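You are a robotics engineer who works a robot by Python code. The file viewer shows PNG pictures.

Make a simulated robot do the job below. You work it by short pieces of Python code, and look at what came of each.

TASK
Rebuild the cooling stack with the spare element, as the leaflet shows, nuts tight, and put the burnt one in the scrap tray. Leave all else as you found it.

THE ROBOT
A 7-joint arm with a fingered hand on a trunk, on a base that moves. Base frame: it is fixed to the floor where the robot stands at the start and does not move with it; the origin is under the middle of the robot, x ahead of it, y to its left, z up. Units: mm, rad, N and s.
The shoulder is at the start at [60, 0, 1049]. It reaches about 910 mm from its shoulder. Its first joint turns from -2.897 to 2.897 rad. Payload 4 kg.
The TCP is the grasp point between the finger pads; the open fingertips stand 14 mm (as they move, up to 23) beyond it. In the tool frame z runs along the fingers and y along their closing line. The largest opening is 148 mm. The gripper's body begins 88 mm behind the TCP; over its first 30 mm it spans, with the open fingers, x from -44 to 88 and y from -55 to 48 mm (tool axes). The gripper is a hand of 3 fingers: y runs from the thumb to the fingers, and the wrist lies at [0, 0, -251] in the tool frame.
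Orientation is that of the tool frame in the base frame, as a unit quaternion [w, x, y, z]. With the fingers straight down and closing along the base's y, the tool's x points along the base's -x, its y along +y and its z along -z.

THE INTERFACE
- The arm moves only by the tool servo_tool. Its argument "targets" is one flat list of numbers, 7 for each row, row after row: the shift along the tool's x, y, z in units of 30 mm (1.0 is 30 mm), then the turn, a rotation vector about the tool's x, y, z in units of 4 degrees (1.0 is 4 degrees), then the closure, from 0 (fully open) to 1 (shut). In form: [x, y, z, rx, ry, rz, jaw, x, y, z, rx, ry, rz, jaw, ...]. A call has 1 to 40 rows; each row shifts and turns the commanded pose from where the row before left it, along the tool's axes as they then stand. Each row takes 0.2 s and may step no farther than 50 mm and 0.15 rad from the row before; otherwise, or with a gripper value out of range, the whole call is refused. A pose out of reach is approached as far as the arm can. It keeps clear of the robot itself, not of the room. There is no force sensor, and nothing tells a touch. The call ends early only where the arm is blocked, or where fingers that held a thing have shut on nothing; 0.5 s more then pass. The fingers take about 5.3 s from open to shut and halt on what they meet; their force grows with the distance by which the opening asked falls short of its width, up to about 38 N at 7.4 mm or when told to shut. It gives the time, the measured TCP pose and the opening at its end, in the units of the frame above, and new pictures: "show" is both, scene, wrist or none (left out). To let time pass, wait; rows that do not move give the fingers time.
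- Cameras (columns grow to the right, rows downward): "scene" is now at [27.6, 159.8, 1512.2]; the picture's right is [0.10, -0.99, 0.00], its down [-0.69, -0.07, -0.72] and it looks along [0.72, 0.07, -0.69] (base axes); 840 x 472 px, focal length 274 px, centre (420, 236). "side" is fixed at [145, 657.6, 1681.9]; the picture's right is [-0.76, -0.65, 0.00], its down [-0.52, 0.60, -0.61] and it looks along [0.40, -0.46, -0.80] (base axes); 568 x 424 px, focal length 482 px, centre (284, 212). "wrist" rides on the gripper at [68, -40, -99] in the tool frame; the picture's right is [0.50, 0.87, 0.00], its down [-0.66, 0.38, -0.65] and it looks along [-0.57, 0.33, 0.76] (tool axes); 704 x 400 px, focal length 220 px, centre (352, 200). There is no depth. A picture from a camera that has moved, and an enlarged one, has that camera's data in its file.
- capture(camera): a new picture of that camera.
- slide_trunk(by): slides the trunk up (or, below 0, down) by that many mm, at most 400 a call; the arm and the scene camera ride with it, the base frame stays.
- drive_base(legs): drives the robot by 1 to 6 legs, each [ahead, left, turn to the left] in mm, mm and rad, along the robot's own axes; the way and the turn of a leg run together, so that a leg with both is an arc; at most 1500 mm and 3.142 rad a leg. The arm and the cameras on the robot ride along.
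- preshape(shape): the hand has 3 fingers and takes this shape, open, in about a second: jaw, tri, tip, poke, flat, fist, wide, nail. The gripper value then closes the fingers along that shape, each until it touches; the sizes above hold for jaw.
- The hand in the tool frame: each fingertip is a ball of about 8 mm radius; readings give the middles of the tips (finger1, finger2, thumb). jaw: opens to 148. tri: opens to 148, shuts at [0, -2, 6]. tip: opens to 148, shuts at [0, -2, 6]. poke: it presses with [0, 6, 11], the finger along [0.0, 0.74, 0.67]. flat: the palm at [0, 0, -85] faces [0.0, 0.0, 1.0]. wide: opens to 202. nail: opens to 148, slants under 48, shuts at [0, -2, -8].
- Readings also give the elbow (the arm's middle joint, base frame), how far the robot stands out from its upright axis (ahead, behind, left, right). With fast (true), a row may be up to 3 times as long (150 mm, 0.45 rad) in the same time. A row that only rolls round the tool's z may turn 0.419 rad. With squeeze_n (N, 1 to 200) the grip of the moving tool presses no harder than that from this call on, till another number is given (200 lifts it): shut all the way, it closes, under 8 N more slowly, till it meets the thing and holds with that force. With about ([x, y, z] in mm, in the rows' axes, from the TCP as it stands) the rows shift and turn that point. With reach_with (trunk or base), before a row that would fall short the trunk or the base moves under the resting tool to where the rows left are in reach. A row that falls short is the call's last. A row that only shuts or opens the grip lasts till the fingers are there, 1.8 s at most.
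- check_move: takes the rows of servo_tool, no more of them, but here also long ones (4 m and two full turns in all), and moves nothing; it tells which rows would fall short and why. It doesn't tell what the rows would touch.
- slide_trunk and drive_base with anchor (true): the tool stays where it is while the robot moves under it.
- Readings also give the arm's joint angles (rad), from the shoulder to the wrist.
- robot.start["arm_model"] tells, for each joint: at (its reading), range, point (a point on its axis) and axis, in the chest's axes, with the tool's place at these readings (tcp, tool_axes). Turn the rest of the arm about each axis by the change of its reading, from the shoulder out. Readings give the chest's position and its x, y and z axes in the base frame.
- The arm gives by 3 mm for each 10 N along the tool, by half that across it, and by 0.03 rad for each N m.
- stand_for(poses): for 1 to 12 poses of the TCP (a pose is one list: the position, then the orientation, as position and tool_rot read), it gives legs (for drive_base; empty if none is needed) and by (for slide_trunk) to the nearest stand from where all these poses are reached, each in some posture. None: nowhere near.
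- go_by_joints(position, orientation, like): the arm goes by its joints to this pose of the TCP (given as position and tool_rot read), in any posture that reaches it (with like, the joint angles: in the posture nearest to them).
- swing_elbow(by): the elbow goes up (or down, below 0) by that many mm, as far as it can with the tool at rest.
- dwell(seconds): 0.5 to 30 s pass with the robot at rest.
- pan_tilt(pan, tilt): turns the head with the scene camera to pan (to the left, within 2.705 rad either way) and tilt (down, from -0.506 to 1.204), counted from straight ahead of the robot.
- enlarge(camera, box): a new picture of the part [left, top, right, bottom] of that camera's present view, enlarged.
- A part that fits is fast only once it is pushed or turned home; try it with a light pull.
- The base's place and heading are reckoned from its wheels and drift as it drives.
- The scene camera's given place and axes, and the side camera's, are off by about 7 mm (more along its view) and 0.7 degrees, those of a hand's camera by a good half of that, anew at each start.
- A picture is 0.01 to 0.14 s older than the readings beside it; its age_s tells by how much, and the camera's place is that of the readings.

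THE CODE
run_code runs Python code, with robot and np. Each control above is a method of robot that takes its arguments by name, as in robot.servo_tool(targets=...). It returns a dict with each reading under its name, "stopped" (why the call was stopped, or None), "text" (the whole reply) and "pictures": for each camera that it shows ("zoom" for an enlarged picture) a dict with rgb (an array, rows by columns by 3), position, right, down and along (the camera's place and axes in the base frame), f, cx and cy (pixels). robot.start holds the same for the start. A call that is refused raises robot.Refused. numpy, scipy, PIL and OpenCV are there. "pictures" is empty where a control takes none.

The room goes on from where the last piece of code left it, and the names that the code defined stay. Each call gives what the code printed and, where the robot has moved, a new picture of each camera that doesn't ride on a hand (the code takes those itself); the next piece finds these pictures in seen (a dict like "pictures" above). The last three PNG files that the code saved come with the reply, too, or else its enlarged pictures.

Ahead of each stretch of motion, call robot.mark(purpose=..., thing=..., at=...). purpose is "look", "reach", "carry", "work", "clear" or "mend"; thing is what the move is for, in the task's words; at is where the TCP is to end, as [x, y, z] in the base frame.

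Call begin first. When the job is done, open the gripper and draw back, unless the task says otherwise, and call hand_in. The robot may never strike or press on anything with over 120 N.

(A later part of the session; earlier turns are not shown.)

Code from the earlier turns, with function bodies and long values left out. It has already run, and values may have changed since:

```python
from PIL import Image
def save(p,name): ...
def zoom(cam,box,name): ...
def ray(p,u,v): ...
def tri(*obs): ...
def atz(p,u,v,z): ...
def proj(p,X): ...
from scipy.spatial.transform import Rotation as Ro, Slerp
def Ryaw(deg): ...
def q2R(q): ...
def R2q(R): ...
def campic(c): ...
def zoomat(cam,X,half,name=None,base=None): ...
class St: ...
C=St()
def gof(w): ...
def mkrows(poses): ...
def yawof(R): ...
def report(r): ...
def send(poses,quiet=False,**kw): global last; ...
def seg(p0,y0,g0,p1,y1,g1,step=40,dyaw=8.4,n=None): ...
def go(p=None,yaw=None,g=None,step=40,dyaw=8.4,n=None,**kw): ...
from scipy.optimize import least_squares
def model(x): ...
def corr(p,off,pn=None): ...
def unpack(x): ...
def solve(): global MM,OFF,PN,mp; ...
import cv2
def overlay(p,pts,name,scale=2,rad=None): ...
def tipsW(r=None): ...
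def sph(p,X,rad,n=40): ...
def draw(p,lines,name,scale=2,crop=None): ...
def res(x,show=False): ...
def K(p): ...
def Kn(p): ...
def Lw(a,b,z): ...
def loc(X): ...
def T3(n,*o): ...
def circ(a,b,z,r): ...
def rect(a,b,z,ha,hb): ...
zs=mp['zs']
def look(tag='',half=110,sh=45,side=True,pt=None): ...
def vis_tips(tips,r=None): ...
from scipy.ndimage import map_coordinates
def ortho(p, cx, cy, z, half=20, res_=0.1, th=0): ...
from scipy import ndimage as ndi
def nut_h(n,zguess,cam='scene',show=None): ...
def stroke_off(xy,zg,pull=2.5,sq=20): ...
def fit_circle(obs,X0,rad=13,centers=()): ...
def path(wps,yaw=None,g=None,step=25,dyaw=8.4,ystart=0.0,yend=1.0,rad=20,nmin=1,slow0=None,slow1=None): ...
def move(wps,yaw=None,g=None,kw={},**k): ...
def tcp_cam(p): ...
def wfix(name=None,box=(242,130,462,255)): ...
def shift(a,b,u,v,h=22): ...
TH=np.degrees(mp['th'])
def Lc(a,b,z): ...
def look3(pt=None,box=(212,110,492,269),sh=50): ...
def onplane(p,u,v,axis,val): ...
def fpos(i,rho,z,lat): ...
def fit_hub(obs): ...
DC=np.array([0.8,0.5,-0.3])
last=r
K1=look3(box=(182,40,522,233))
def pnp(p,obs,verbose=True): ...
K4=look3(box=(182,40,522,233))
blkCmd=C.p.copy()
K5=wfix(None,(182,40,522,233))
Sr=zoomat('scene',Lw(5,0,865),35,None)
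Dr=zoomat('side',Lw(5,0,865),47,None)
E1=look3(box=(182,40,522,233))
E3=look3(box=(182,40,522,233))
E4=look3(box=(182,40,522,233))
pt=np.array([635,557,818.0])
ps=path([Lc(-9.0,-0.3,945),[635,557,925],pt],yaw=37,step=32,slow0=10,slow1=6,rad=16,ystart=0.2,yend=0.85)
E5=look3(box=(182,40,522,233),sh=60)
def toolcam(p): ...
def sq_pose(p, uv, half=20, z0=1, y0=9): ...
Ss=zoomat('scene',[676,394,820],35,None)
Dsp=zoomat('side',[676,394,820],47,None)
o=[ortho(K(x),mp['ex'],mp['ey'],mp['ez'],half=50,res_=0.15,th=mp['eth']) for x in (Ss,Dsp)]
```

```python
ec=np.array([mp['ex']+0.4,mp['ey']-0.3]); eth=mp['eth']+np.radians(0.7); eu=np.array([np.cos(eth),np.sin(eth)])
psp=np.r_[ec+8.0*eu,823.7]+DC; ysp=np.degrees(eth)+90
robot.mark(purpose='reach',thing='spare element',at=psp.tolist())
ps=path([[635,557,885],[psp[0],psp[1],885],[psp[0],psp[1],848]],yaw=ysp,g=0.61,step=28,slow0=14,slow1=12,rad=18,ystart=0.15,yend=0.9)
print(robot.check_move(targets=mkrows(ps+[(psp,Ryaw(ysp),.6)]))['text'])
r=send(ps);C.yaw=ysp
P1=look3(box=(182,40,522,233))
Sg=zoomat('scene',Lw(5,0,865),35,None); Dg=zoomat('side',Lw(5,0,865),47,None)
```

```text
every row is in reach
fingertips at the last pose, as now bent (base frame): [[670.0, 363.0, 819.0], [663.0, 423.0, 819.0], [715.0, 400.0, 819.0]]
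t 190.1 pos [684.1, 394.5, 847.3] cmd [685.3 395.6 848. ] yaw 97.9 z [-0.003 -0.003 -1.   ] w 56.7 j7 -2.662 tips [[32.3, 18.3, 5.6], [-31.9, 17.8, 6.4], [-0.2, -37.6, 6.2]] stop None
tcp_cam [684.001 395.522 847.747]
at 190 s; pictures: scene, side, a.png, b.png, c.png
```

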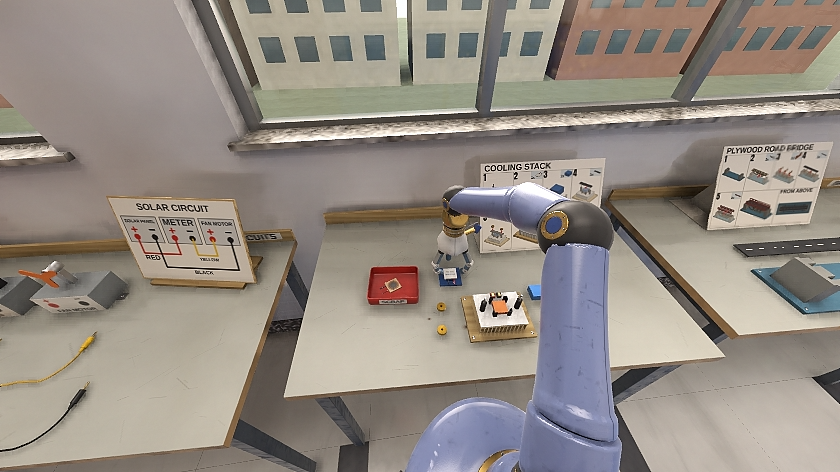

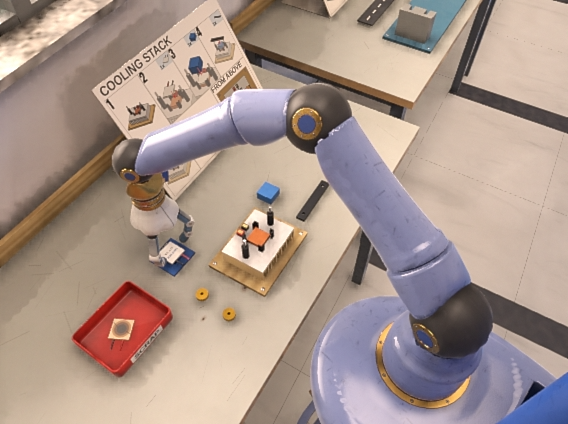

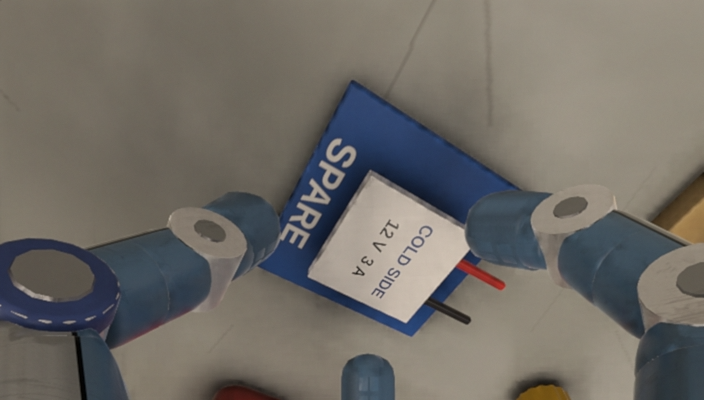

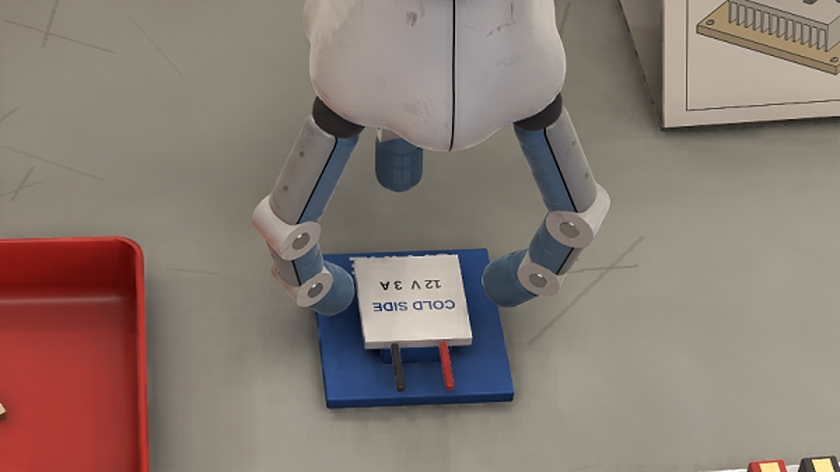

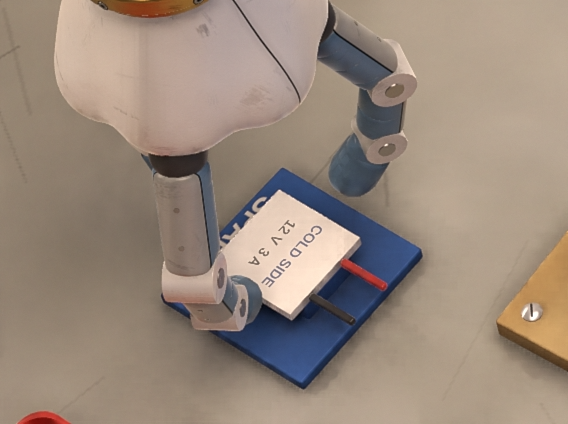

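```python
def refine_sq(p,x0,half=20,level=False,skip=(),verbose=True,sign=None,name=None):
    """edge-based fit of a square face, in the tool frame"""
    q=toolcam(p); G=ndi.gaussian_filter(p['rgb'].astype(float),(0.8,0.8,0)); x=np.array(x0,float)
    Cn=np.array([[1,-1,0],[1,1,0],[-1,1,0],[-1,-1,0]])*half
    for it,rng in enumerate((3.0,2.0)):
        uv=proj(q,Cn@Ro.from_rotvec(x[3:]).as_matrix().T+x[:3]); pts_=[]
        for e in range(4):
            a,b=uv[e],uv[(e+1)%4];t=(b-a)/np.linalg.norm(b-a);n=np.array([t[1],-t[0]])
            if n@(a-uv.mean(0))<0:n=-n
            for s in np.linspace(.06,.94,30):
                ds=np.arange(-rng,rng+.01,.2);c=a+(b-a)*s;P_=c+ds[:,None]*n-0.5
                pr=np.stack([map_coordinates(G[...,k],[P_[:,1],P_[:,0]],order=3) for k in range(3)],1) if False else np.stack([map_coordinates(G[...,k],[P_[:,1]+.5*n[1],P_[:,0]+.5*n[0]],order=1)-map_coordinates(G[...,k],[P_[:,1]-.5*n[1],P_[:,0]-.5*n[0]],order=1) for k in range(3)],1)
                g=np.linalg.norm(pr,axis=1);i=g.argmax()
                if 0<i<len(ds)-1 and g[i]>5:
                    w_=np.clip(g-0.8*g[i],0,None);pts_.append((e,c+(w_@ds/w_.sum())*n))
        def f(y):
            uv=proj(q,Cn@Ro.from_rotvec(y[3:]).as_matrix().T+y[:3]);r=[]
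            for e,c in pts_:
                a,b=uv[e],uv[(e+1)%4];t=(b-a)/np.linalg.norm(b-a);r.append(t[0]*(c-a)[1]-t[1]*(c-a)[0])
            return np.r_[r,y[3:5]*(3000 if level else 0)]
        s=least_squares(f,x,loss='cauchy',f_scale=0.4);x=s.x
    if verbose: print('centre',np.round(x[:3],2),'rot deg',np.round(np.degrees(x[3:]),1),'n',[sum(e==k for e,_ in pts_) for k in range(4)],'med',np.round(np.median(np.abs(s.fun)),2))
    if name:
        W_=Cn@Ro.from_rotvec(x[3:]).as_matrix().T+x[:3];c=proj(q,x[:3]);draw(q,[list(W_)+[W_[0]]],name,scale=3,crop=(max(c[0]-170,0),max(c[1]-130,0),c[0]+170,c[1]+120))
    return x
x=refine_sq(P1[0],sq_pose(P1[0],[(370.5,175),None,(404,324),(307.5,277)],z0=27)*[1,1,1,0,0,1],level=True,name='a.png')
x1=refine_sq(E1[0],sq_pose(E1[0],[(371,172),None,(403,307),(313,263)],z0=37)*[1,1,1,0,0,1],level=True)
x4=refine_sq(E4[0],[-.63,11.1,.31,0,-.02,-.01],name='b.png')
o=[ortho(K(x_),mp['cx'],mp['cy'],866.8,half=32,res_=0.08,th=mp['th']) for x_ in (Sg,Dg)]
im=np.hstack(o); im=(255*(im/255.)**0.55).astype(np.uint8)
for k in (0,800):
    for hh in (21,24): cv2.rectangle(im,(int(k+400-hh/.08),int(400-hh/.08)),(int(k+400+hh/.08),int(400+hh/.08)),(0,255,0),1)
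Image.fromarray(im).save('c.png')
```

```text
centre [-0.87  8.14 27.44] rot deg [-0.1 -4.   0.9] res [ 0. -0.  0.  0.  0.  0.]
centre [ 0.74  7.48 24.21] rot deg [ 0.  -0.   0.2] n [27, 28, 30, 20] med 0.13
centre [-2.9  10.14 39.  ] rot deg [0.  2.1 0.4] res [ 0.  0. -0. -0. -0.  0.]
centre [-0.53  8.94 34.93] rot deg [-0.   0.   0.2] n [28, 28, 30, 30] med 0.15
centre [ 0.15 10.12 -1.36] rot deg [1.1 0.3 0.3] n [24, 30, 29, 26] med 0.15
at 190 s; pictures: a.png, b.png, c.png
```

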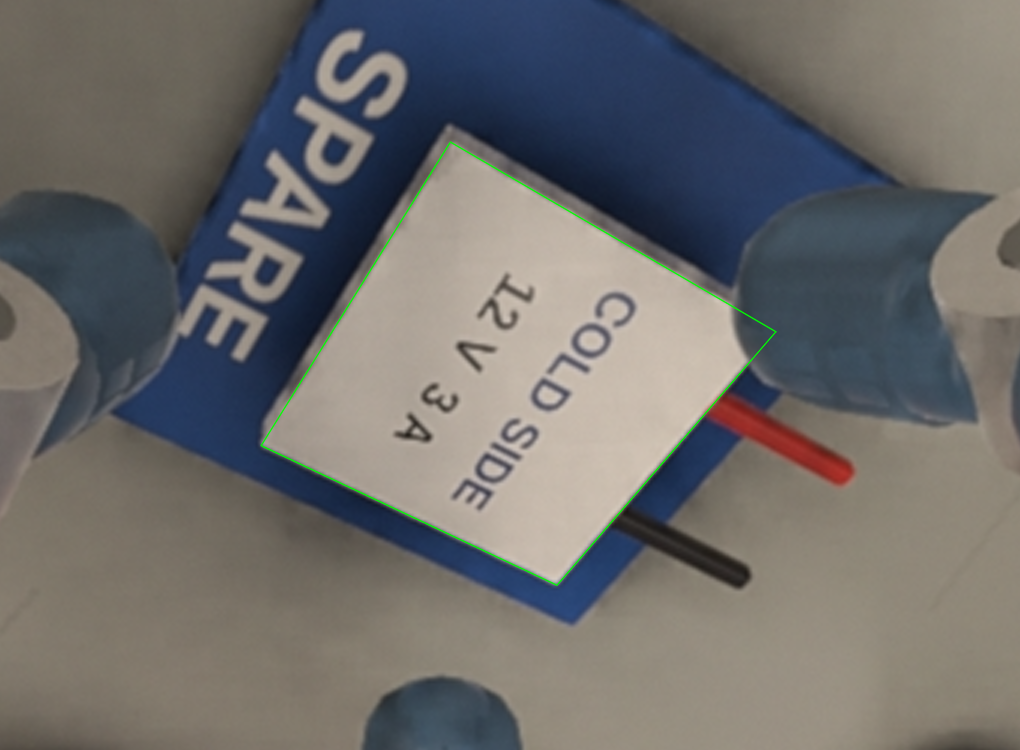

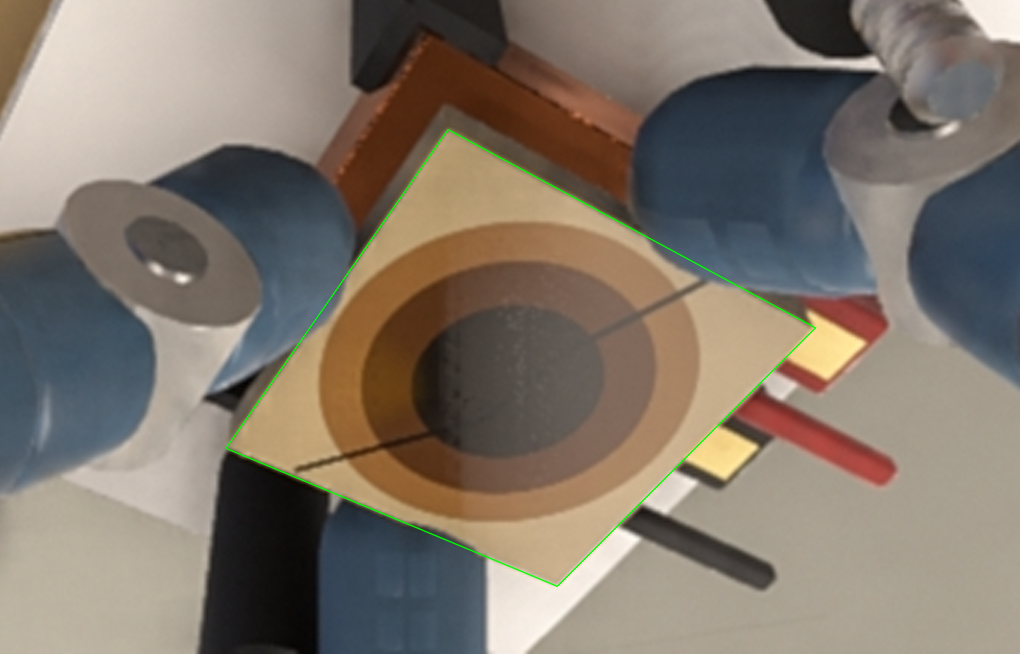

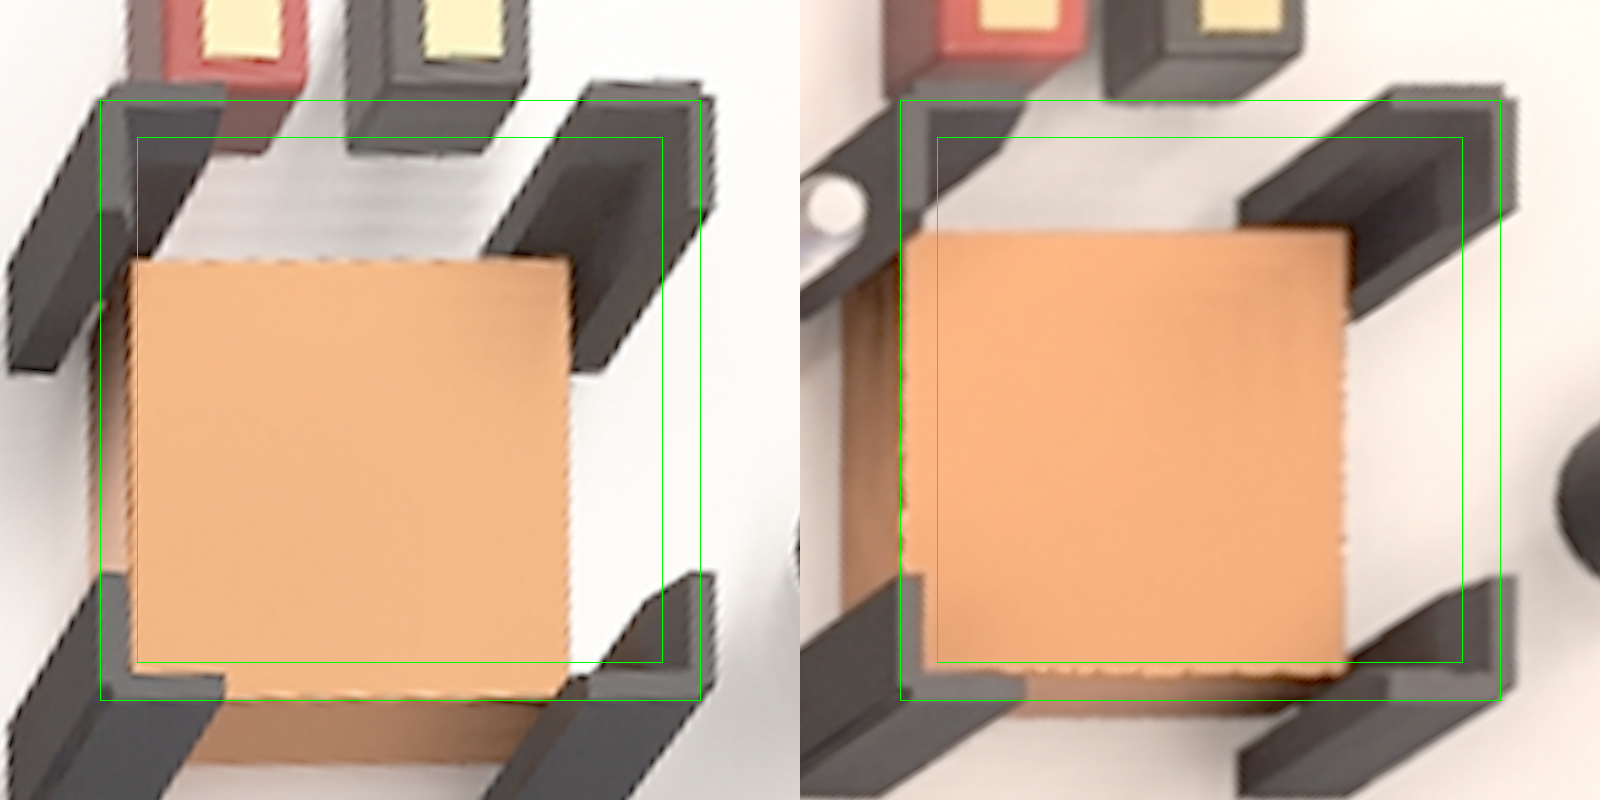

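```python
psp=np.array([C.p[0]+0.2,C.p[1]-0.5,824.4])
r=send(path([psp],step=10,slow1=6)+[(psp,C.R,1.0),(psp,C.R,1.0)],squeeze_n=3)
P2=look3(box=(182,40,522,233))
xs=refine_sq(P2[0],[0.2,8,0.8,0,0,0])
```

```text
t 193.0 pos [683.3, 394.1, 825.5] cmd [685.5 395.1 824.4] yaw 97.7 z [-0.003 -0.003 -1.   ] w 31.2 j7 -2.649 tips [[25.1, 13.4, 6.4], [-24.7, 14.6, 6.1], [-0.1, -17.9, 6.6]] stop None
tcp_cam [684.08  394.598 824.242]
centre [0.05 8.31 0.87] rot deg [ 0.3  0.3 -0. ] n [23, 30, 24, 27] med 0.1
at 193 s; pictures: scene, side, a.png, b.png, c.png
```

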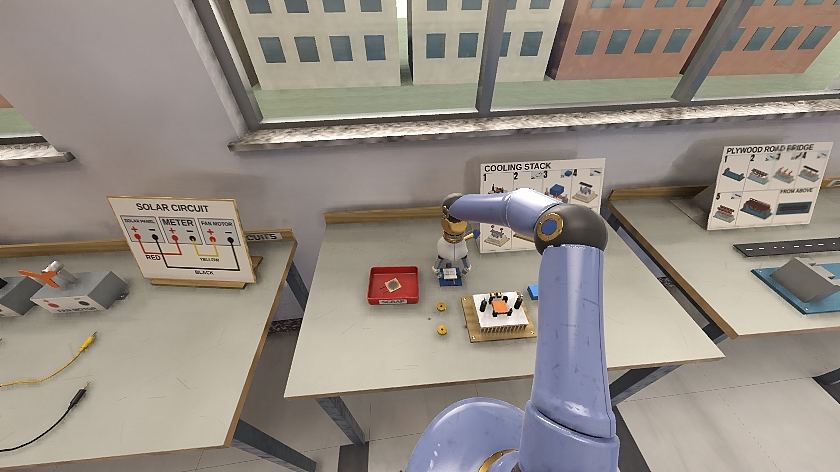

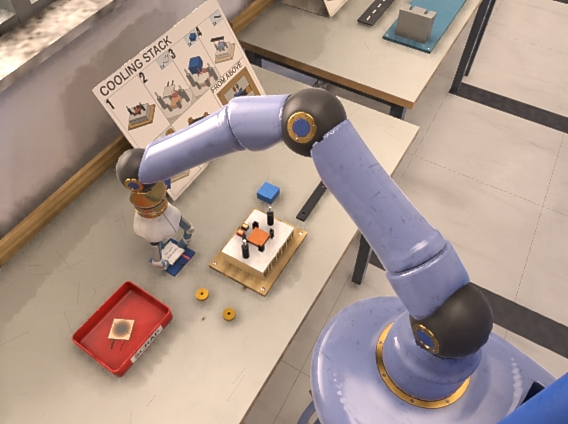

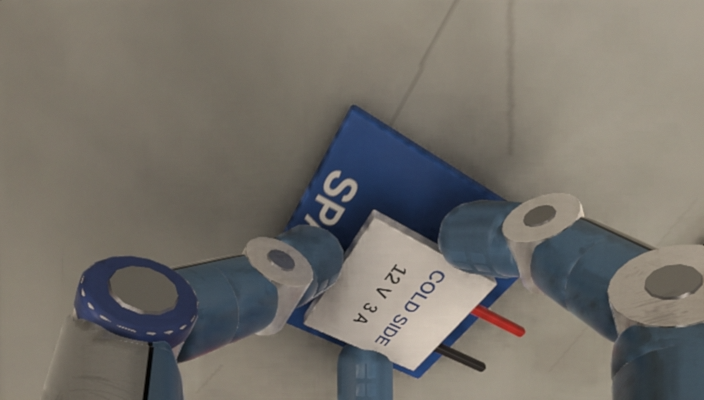

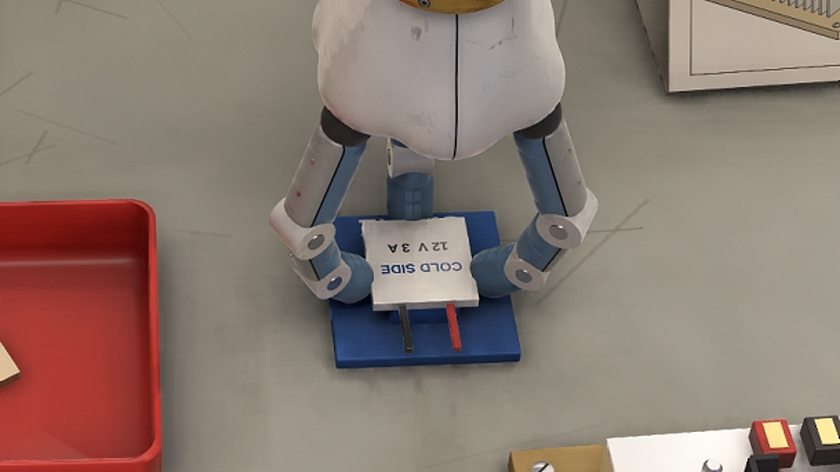

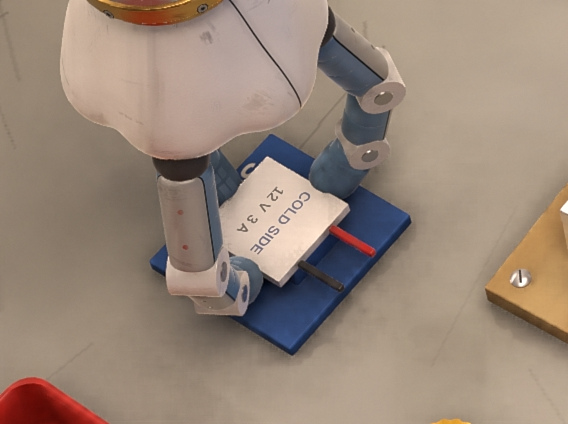

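```python
robot.mark(purpose='carry',thing='spare element',at=Lc(-9,0,862).tolist())
r=go(C.p+[0,0,14],n=2)
P3=look3(box=(182,40,522,233))
xs=refine_sq(P3[0],xs)
```

```text
t 193.8 pos [684.0, 394.8, 839.3] cmd [685.5 395.1 838.4] yaw 97.7 z [-0.001 -0.002 -1.   ] w 31.6 j7 -2.655 tips [[26.2, 15.7, 5.7], [-24.7, 14.6, 6.1], [-0.1, -17.9, 6.6]] stop None
tcp_cam [683.626 394.621 838.75 ]
centre [0.02 9.08 1.26] rot deg [ 1.6 -0.2 -0. ] n [24, 30, 24, 28] med 0.17
at 194 s; pictures: scene, side, a.png, b.png, c.png
```

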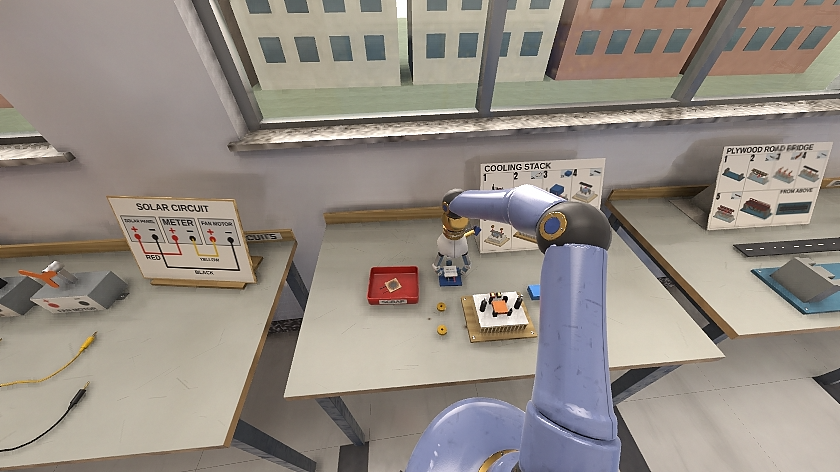

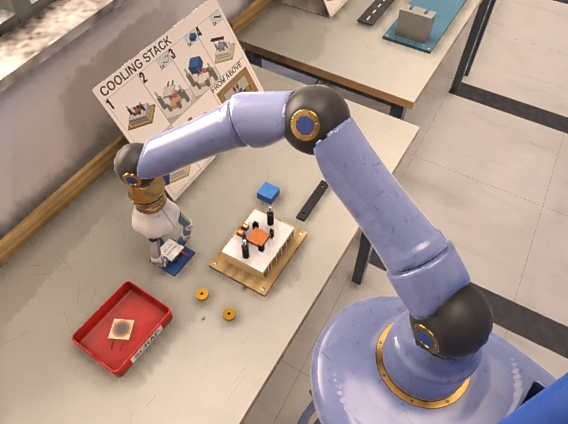

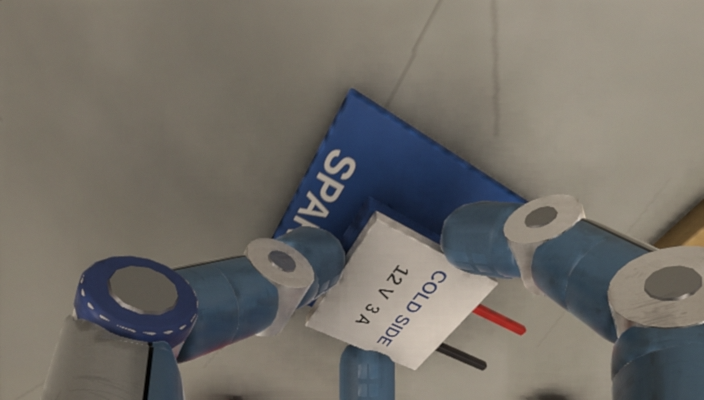

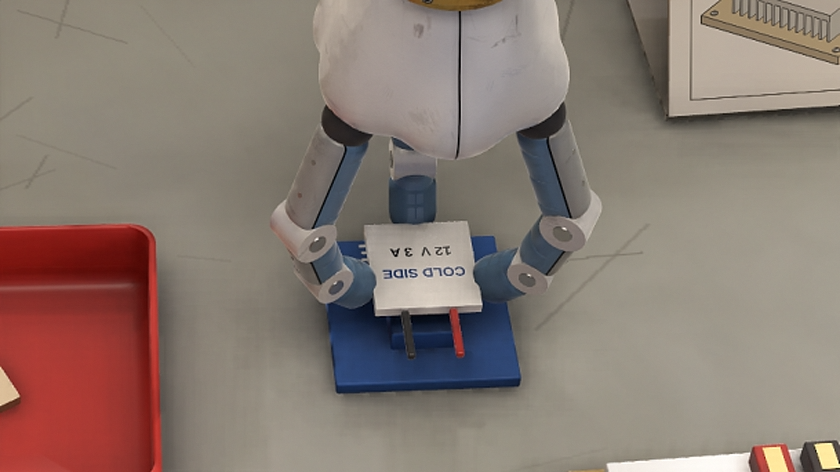

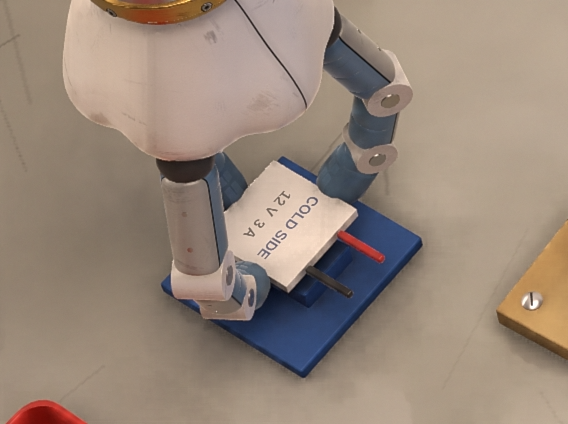

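```python
r=go(C.p+[-4,-4,24],yaw=C.yaw-25,n=3)
P4=look3(box=(182,40,522,233))
xs=refine_sq(P4[0],xs)
```

```text
t 194.8 pos [680.6, 392.1, 863.2] cmd [681.5 391.1 862.4] yaw 72.8 z [ 0.002  0.001 -1.   ] w 31.7 j7 -2.281 tips [[26.2, 15.7, 5.7], [-24.7, 14.6, 6.1], [-0.5, -17.1, 6.2]] stop None
tcp_cam [680.571 391.378 862.117]
centre [-0.08  9.21  1.24] rot deg [ 1.7 -0.1  0.1] n [23, 30, 24, 28] med 0.19
at 195 s; pictures: scene, side, a.png, b.png, c.png
```

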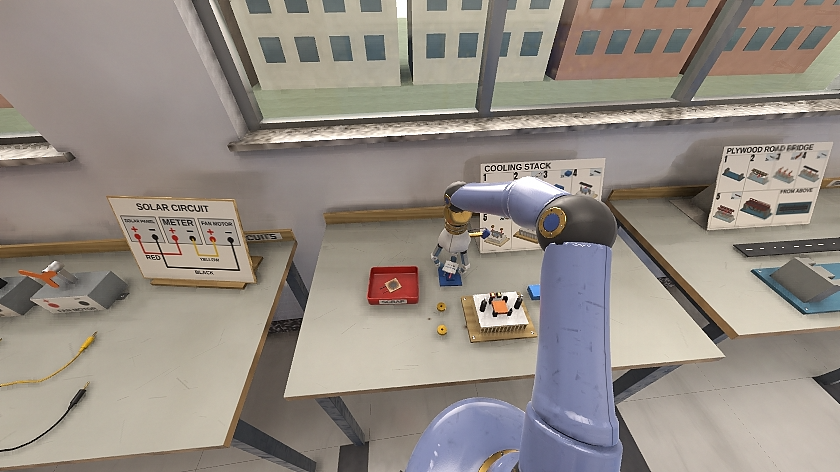

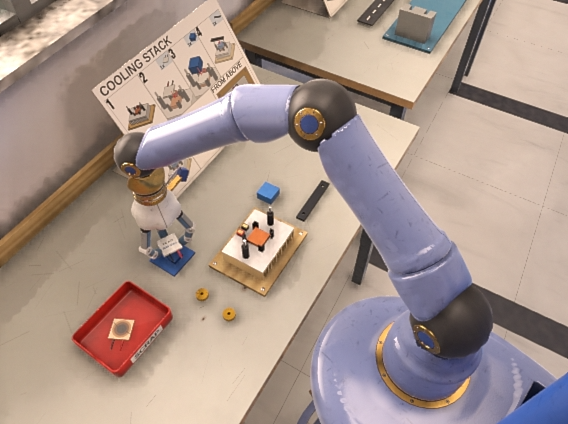

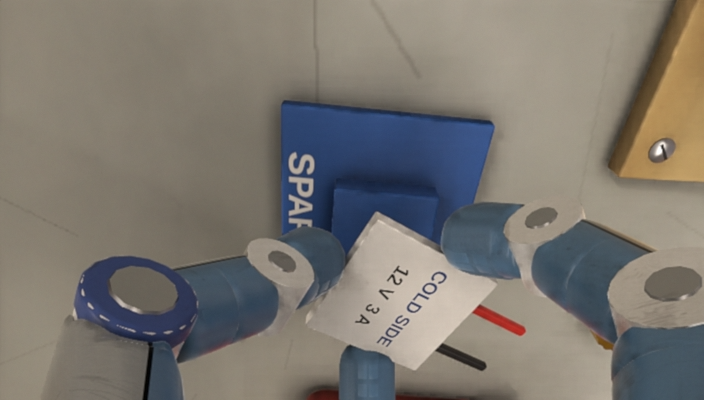

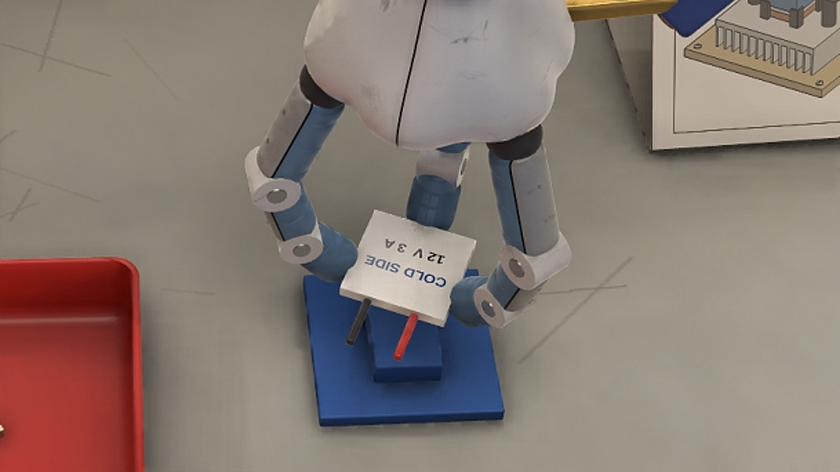

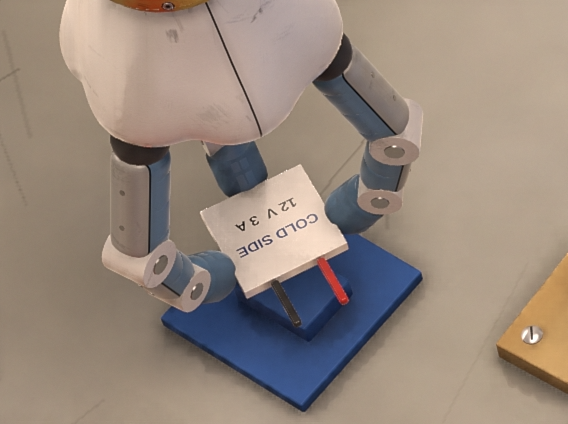

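```python
ps=path([[660,370,935],Lc(-9.2,-0.3,935),Lc(-9.2,-0.3,925)],yaw=TH-90,step=30,rad=25)
ps+=seg(ps[-1][0],TH-90,1,Lc(-9.2,-0.3,894),TH-90,1,n=3)
r=send(ps);C.yaw=TH-90
P5=look3(box=(182,40,522,233))
xs=refine_sq(P5[0],xs)
def autopnp(p,ref=None,verbose=True):
    """hand pose against the stack: warp patches of a reference view (same yaw) and match them"""
    qr=QREF if ref is None else ref; q0=K(p); obs=[]
    for X in FEAT:
        uv=proj(q0,X); ur=proj(qr,X)
        if not(24<uv[0]<680 and 24<uv[1]<380 and 12<ur[0]<692 and 12<ur[1]<388): continue
        A=cv2.cvtColor(ortho(qr,X[0],X[1],X[2],half=4.5,res_=.25),cv2.COLOR_RGB2GRAY).astype(np.float32)
        B=cv2.cvtColor(ortho(q0,X[0],X[1],X[2],half=9,res_=.25),cv2.COLOR_RGB2GRAY).astype(np.float32)
        m=cv2.matchTemplate(B,A,cv2.TM_CCOEFF_NORMED);y,x_=np.unravel_index(m.argmax(),m.shape)
        if m.max()>0.75 and 0<y<36 and 0<x_<36: obs.append((X,proj(q0,X+np.array([-(y-18)*.25,-(x_-18)*.25,0]))))
    return pnp(p,obs,verbose)
QREF=pnp(K1[0],[(Lw(0,48.1,902.7),(504.5,157.5)),(MM['sinkFL'],(604,132)),(MM['sinkFR'],(395,363)),(MM['scrFL'],(622,80)),(MM['boardFL'],(659,68)),(Lw(-23.8,23.8,zs),(358,123))],False)
FEAT=[Lw(0,48.1,902.7),MM['sinkFL'],MM['sinkFR'],MM['scrFL'],MM['boardFL'],Lw(-23.8,23.8,zs),Lw(-3,55,zs)]
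q=autopnp(P5[0]);print('element',loc(q['tcp']+q['Rt']@xs[:3]),loc(last['position']))
for e_,x_ in((E1,x1),(E3,x4),(E4,x4)):
    q=autopnp(e_[0]);print('  ref element',loc(q['tcp']+q['Rt']@x_[:3]))
```

```text
t 199.6 pos [536.6, 257.3, 893.8] cmd [538.4 258.3 893.7] yaw -79.8 z [-0.003  0.003 -1.   ] w 31.0 j7 -0.187 tips [[26.2, 15.7, 5.7], [-26.3, 15.0, 5.9], [-0.2, -18.1, 5.7]] stop None
tcp_cam [537.116 258.426 892.796]
centre [0.23 8.93 0.87] rot deg [ 0.8 -0.  -0.2] n [23, 30, 23, 30] med 0.12
tcp local [ -9.198   0.37  894.421] corr [0.338 0.002 1.625 0.    0.003 0.   ] yaw -79.76772652159468 res [ 0.8  2.1 -0.4 -0.8 -0.3 -0.1  0.2 -0.4 -0.4 -0.4]
element [ -0.276   0.631 893.492] [-10.235  -0.593 893.8  ]
tcp local [ -9.071   0.539 896.572] corr [ 1.696  0.492 -0.316  0.001 -0.     0.002] yaw -79.74638741259706 res [-0.1  0.3  1.2 -0.5 -0.2  0.3  0.5 -0.2 -0.4 -0.1 -0.1 -0. ]
  ref element [ -0.166   0.148 861.634]
tcp local [ -9.485  -0.079 860.896] corr [ 0.013  1.232 -0.047  0.    -0.    -0.   ] yaw -79.81849684095985 res [ 0.  -0.   0.1 -0.1]
  ref element [  0.635   0.093 862.248]
tcp local [ -9.234   0.045 879.428] corr [ 0.901  1.963 -0.716  0.    -0.    -0.002] yaw -79.82175741301874 res [-0.2  0.1  0.2  0.2  0.1 -0.2  0.1 -0.1]
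  ref element [  0.883   0.216 880.798]
at 200 s; pictures: scene, side, a.png, b.png, c.png
```

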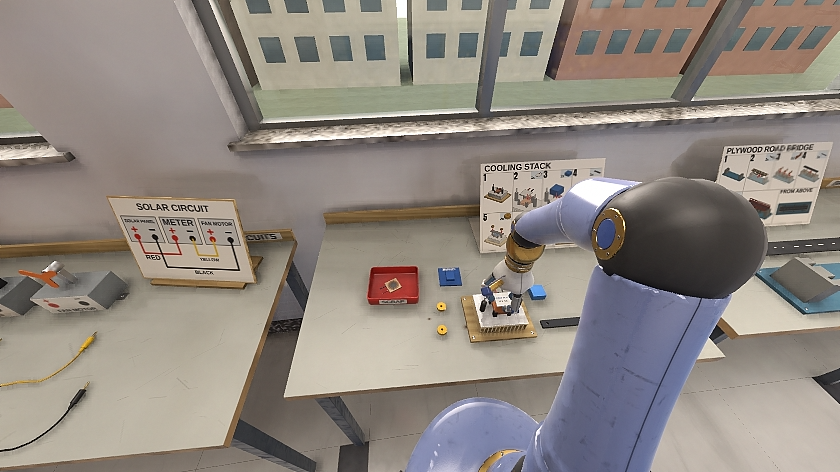

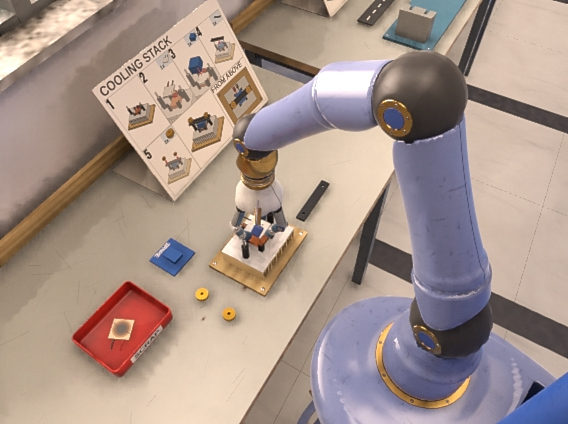

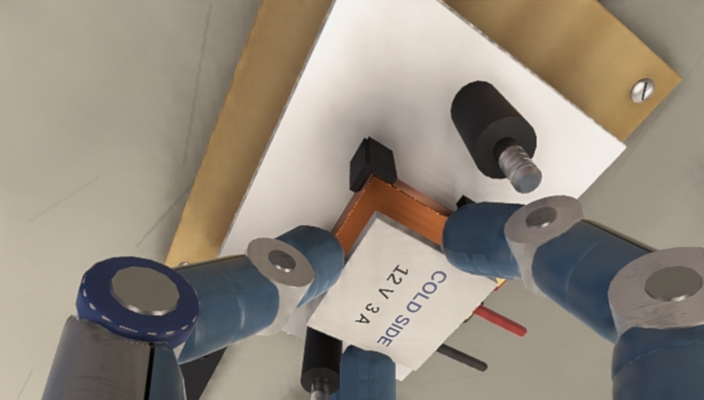

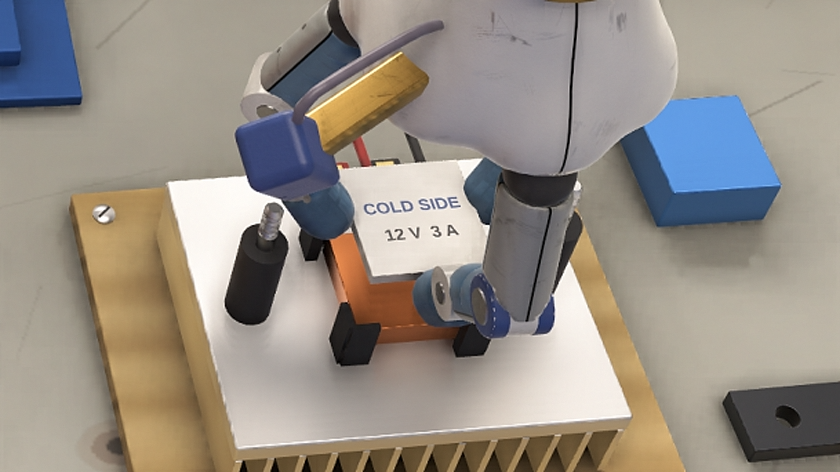

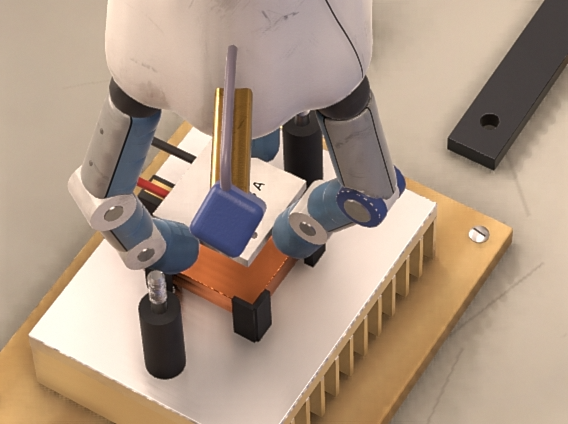

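```python
r=move([Lc(-9.0,-0.4,862.4)],step=8,slow1=3.5)
P6=look3(box=(182,40,522,233))
xs=refine_sq(P6[0],xs);q=autopnp(P6[0]);print('element',loc(q['tcp']+q['Rt']@xs[:3]),loc(last['position']))
```

```text
t 201.3 pos [538.3, 258.2, 862.4] cmd [538.6 258.2 862.1] yaw -79.8 z [-0.003  0.003 -1.   ] w 31.0 j7 -0.178 tips [[26.2, 15.7, 5.7], [-26.3, 15.0, 5.9], [-0.2, -18.1, 5.7]] stop None
tcp_cam [536.493 257.574 862.794]
centre [0.05 9.1  0.96] rot deg [-0.3 -0.3  0.3] n [16, 30, 24, 30] med 0.17
tcp local [ -9.325   0.051 862.005] corr [ 0.892  0.518 -0.789 -0.    -0.     0.   ] yaw -79.76626937140128 res [ 0.3  0.2 -0.2 -0.1]
element [ -0.225   0.143 861.012] [ -8.404  -0.002 862.4  ]
at 201 s; pictures: scene, side, a.png, b.png, c.png
```

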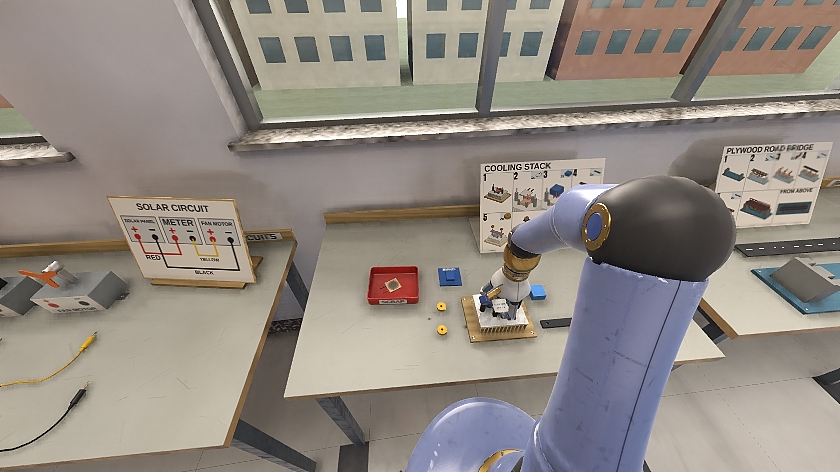

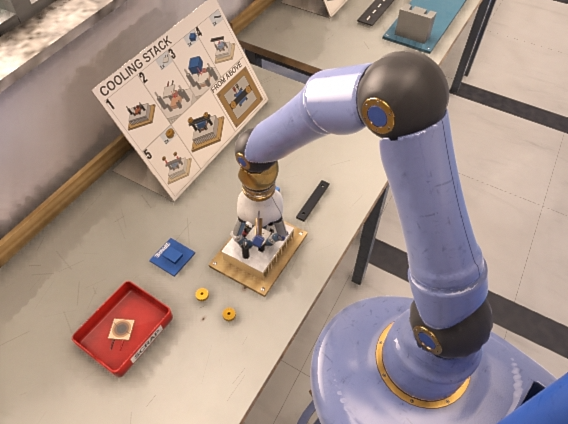

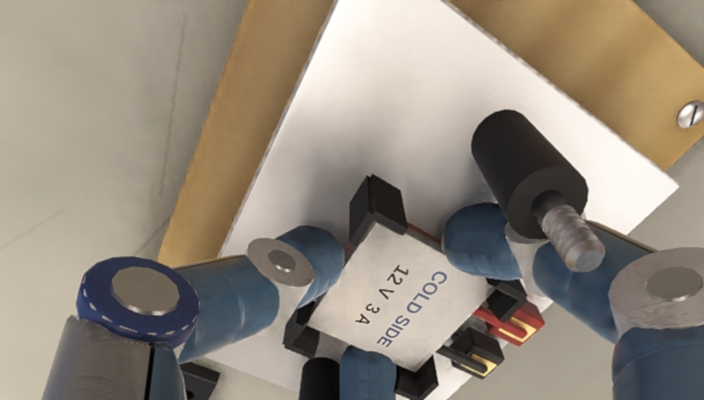

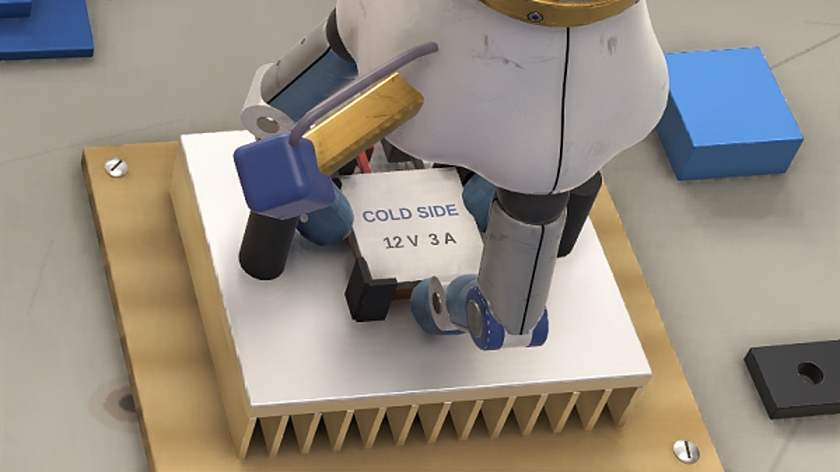

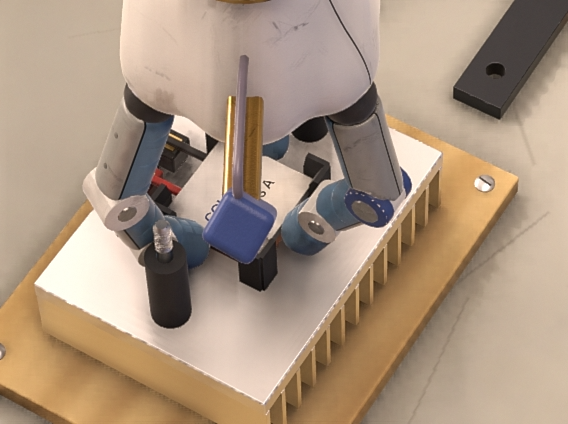

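```python
robot.mark(purpose='clear',thing='spare element',at=Lc(-9,-0.4,900).tolist())
r=send([(C.p,C.R,0.62)])
P7=wfix(None,(182,40,522,233)); xs2=refine_sq(P7,xs)
robot.mark(purpose='reach',thing='blue block',at=blkCmd.tolist())
pb2=blkCmd+[0,0,0.6]
r=move([Lc(-9,-0.4,938),[pb2[0],pb2[1],938],pb2],step=35,slow0=8,slow1=8,rad=14)
P8=wfix('a.png',(182,40,522,233));print(shift(K5,P8,373,226,14),shift(K5,P8,534,88,20))
Sr2=zoomat('scene',Lw(5,0,865),35,'b.png'); Dr2=zoomat('side',Lw(5,0,865),47,None)
o=[ortho(K(x_),mp['cx'],mp['cy'],860.3,half=50,res_=0.2,th=mp['th']) for x_ in (Sr,Dr,Sr2,Dr2)]
Image.fromarray(np.vstack([np.hstack(o[:2]),np.hstack(o[2:])])).save('c.png')
```

```text
t 202.9 pos [538.3, 258.4, 862.3] cmd [538.6 258.2 862.1] yaw -79.8 z [-0.003  0.003 -1.   ] w 55.7 j7 -0.178 tips [[32.5, 18.9, 5.4], [-33.0, 18.4, 6.4], [0.2, -36.8, 6.1]] stop None
centre [0.04 9.16 0.55] rot deg [-0.2 -0.2  0.3] n [22, 30, 30, 30] med 0.12
t 206.1 pos [626.9, 128.7, 833.0] cmd [626.3 129.9 822.3] yaw -79.9 z [ 0.02  -0.019 -1.   ] w 56.8 j7 -0.44 tips [[31.9, 17.7, 6.3], [-29.0, 16.0, 2.6], [0.2, -36.8, 6.1]] stop None
[-13.88  -6.98   0.13] [ 0.07 -8.64  0.4 ]
at 206 s; pictures: scene, side, a.png, b.png, c.png
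```

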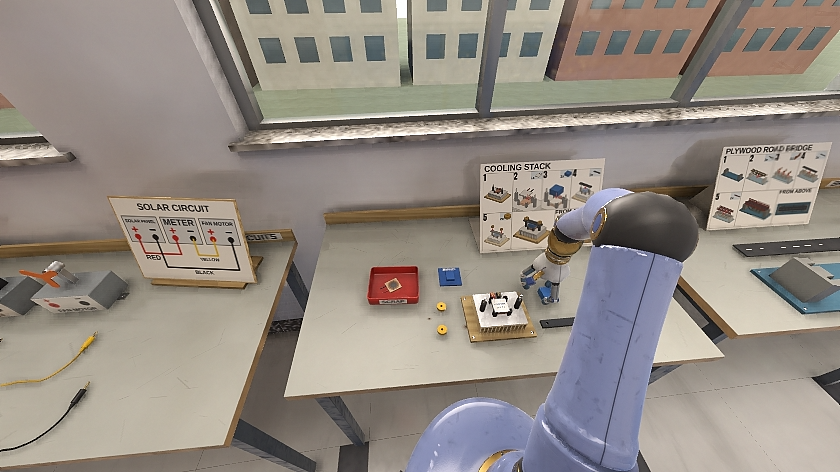

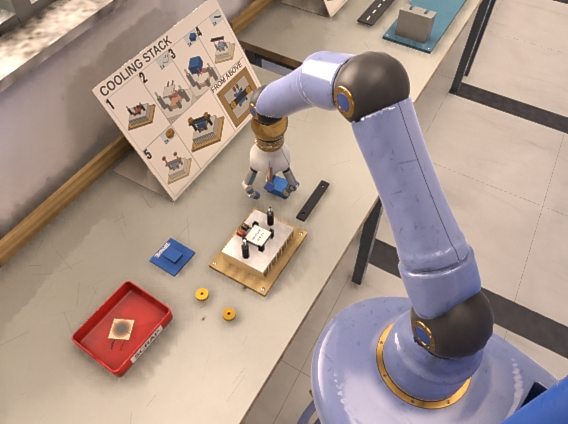

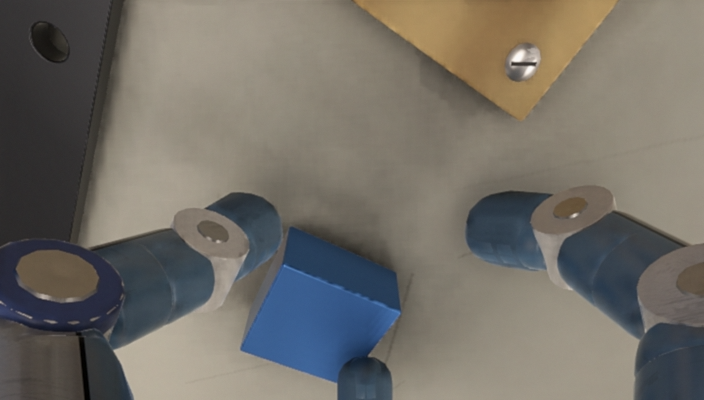

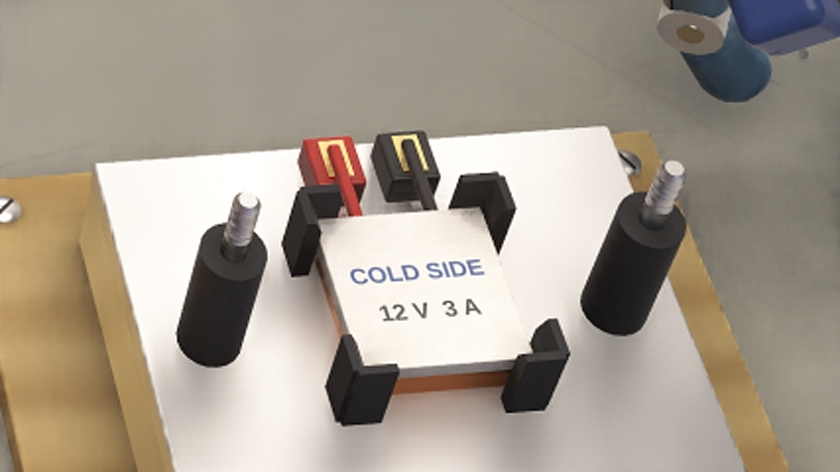

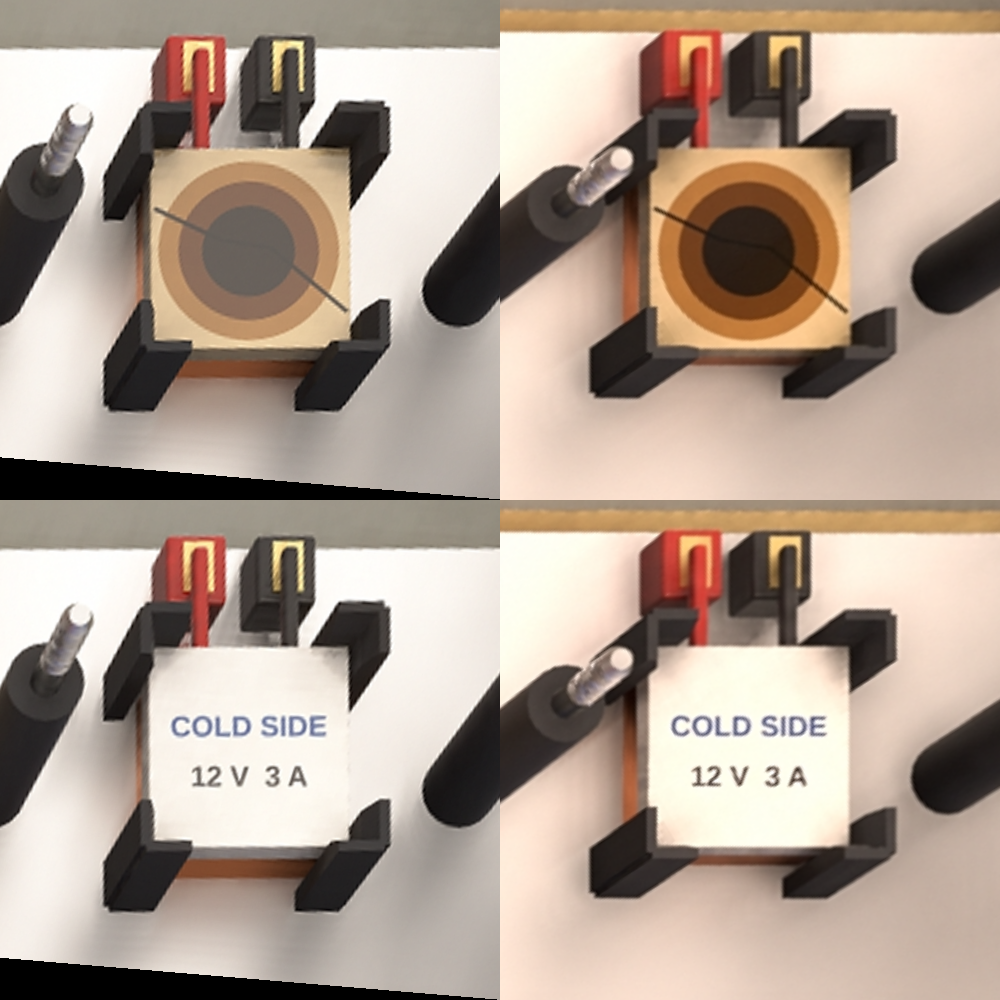

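```python
robot.mark(purpose='mend',thing='blue block',at=[626,130,850])
r=go([pb2[0],pb2[1],852],n=3)
Q1=look3(box=(182,40,522,233))
print('before approach',[np.round(atz(K(P6[1]),u,v,826.3),1) for u,v in[(694,146),(804,140),(758,47)]])
print('at set-down',[np.round(atz(K(K4[1]),u,v,826.3),1) for u,v in[(386,261),(495,255),(450,164)]])
```

```text
t 207.2 pos [625.0, 130.5, 851.6] cmd [626.3 129.9 852. ] yaw -79.8 z [ 0.  0. -1.] w 55.2 j7 -0.452 tips [[31.9, 17.7, 6.3], [-31.0, 18.4, 6.7], [0.2, -36.8, 6.1]] stop None
tcp_cam [625.427 130.555 852.078]
before approach [array([609.6, 150. , 826.3]), array([615.6, 111.3, 826.3]), array([654.8, 118.3, 826.3])]
at set-down [array([610.7, 148.8, 826.3]), array([616.7, 110.5, 826.3]), array([655.1, 117.3, 826.3])]
at 207 s; pictures: scene, side, a.png, b.png, c.png
```

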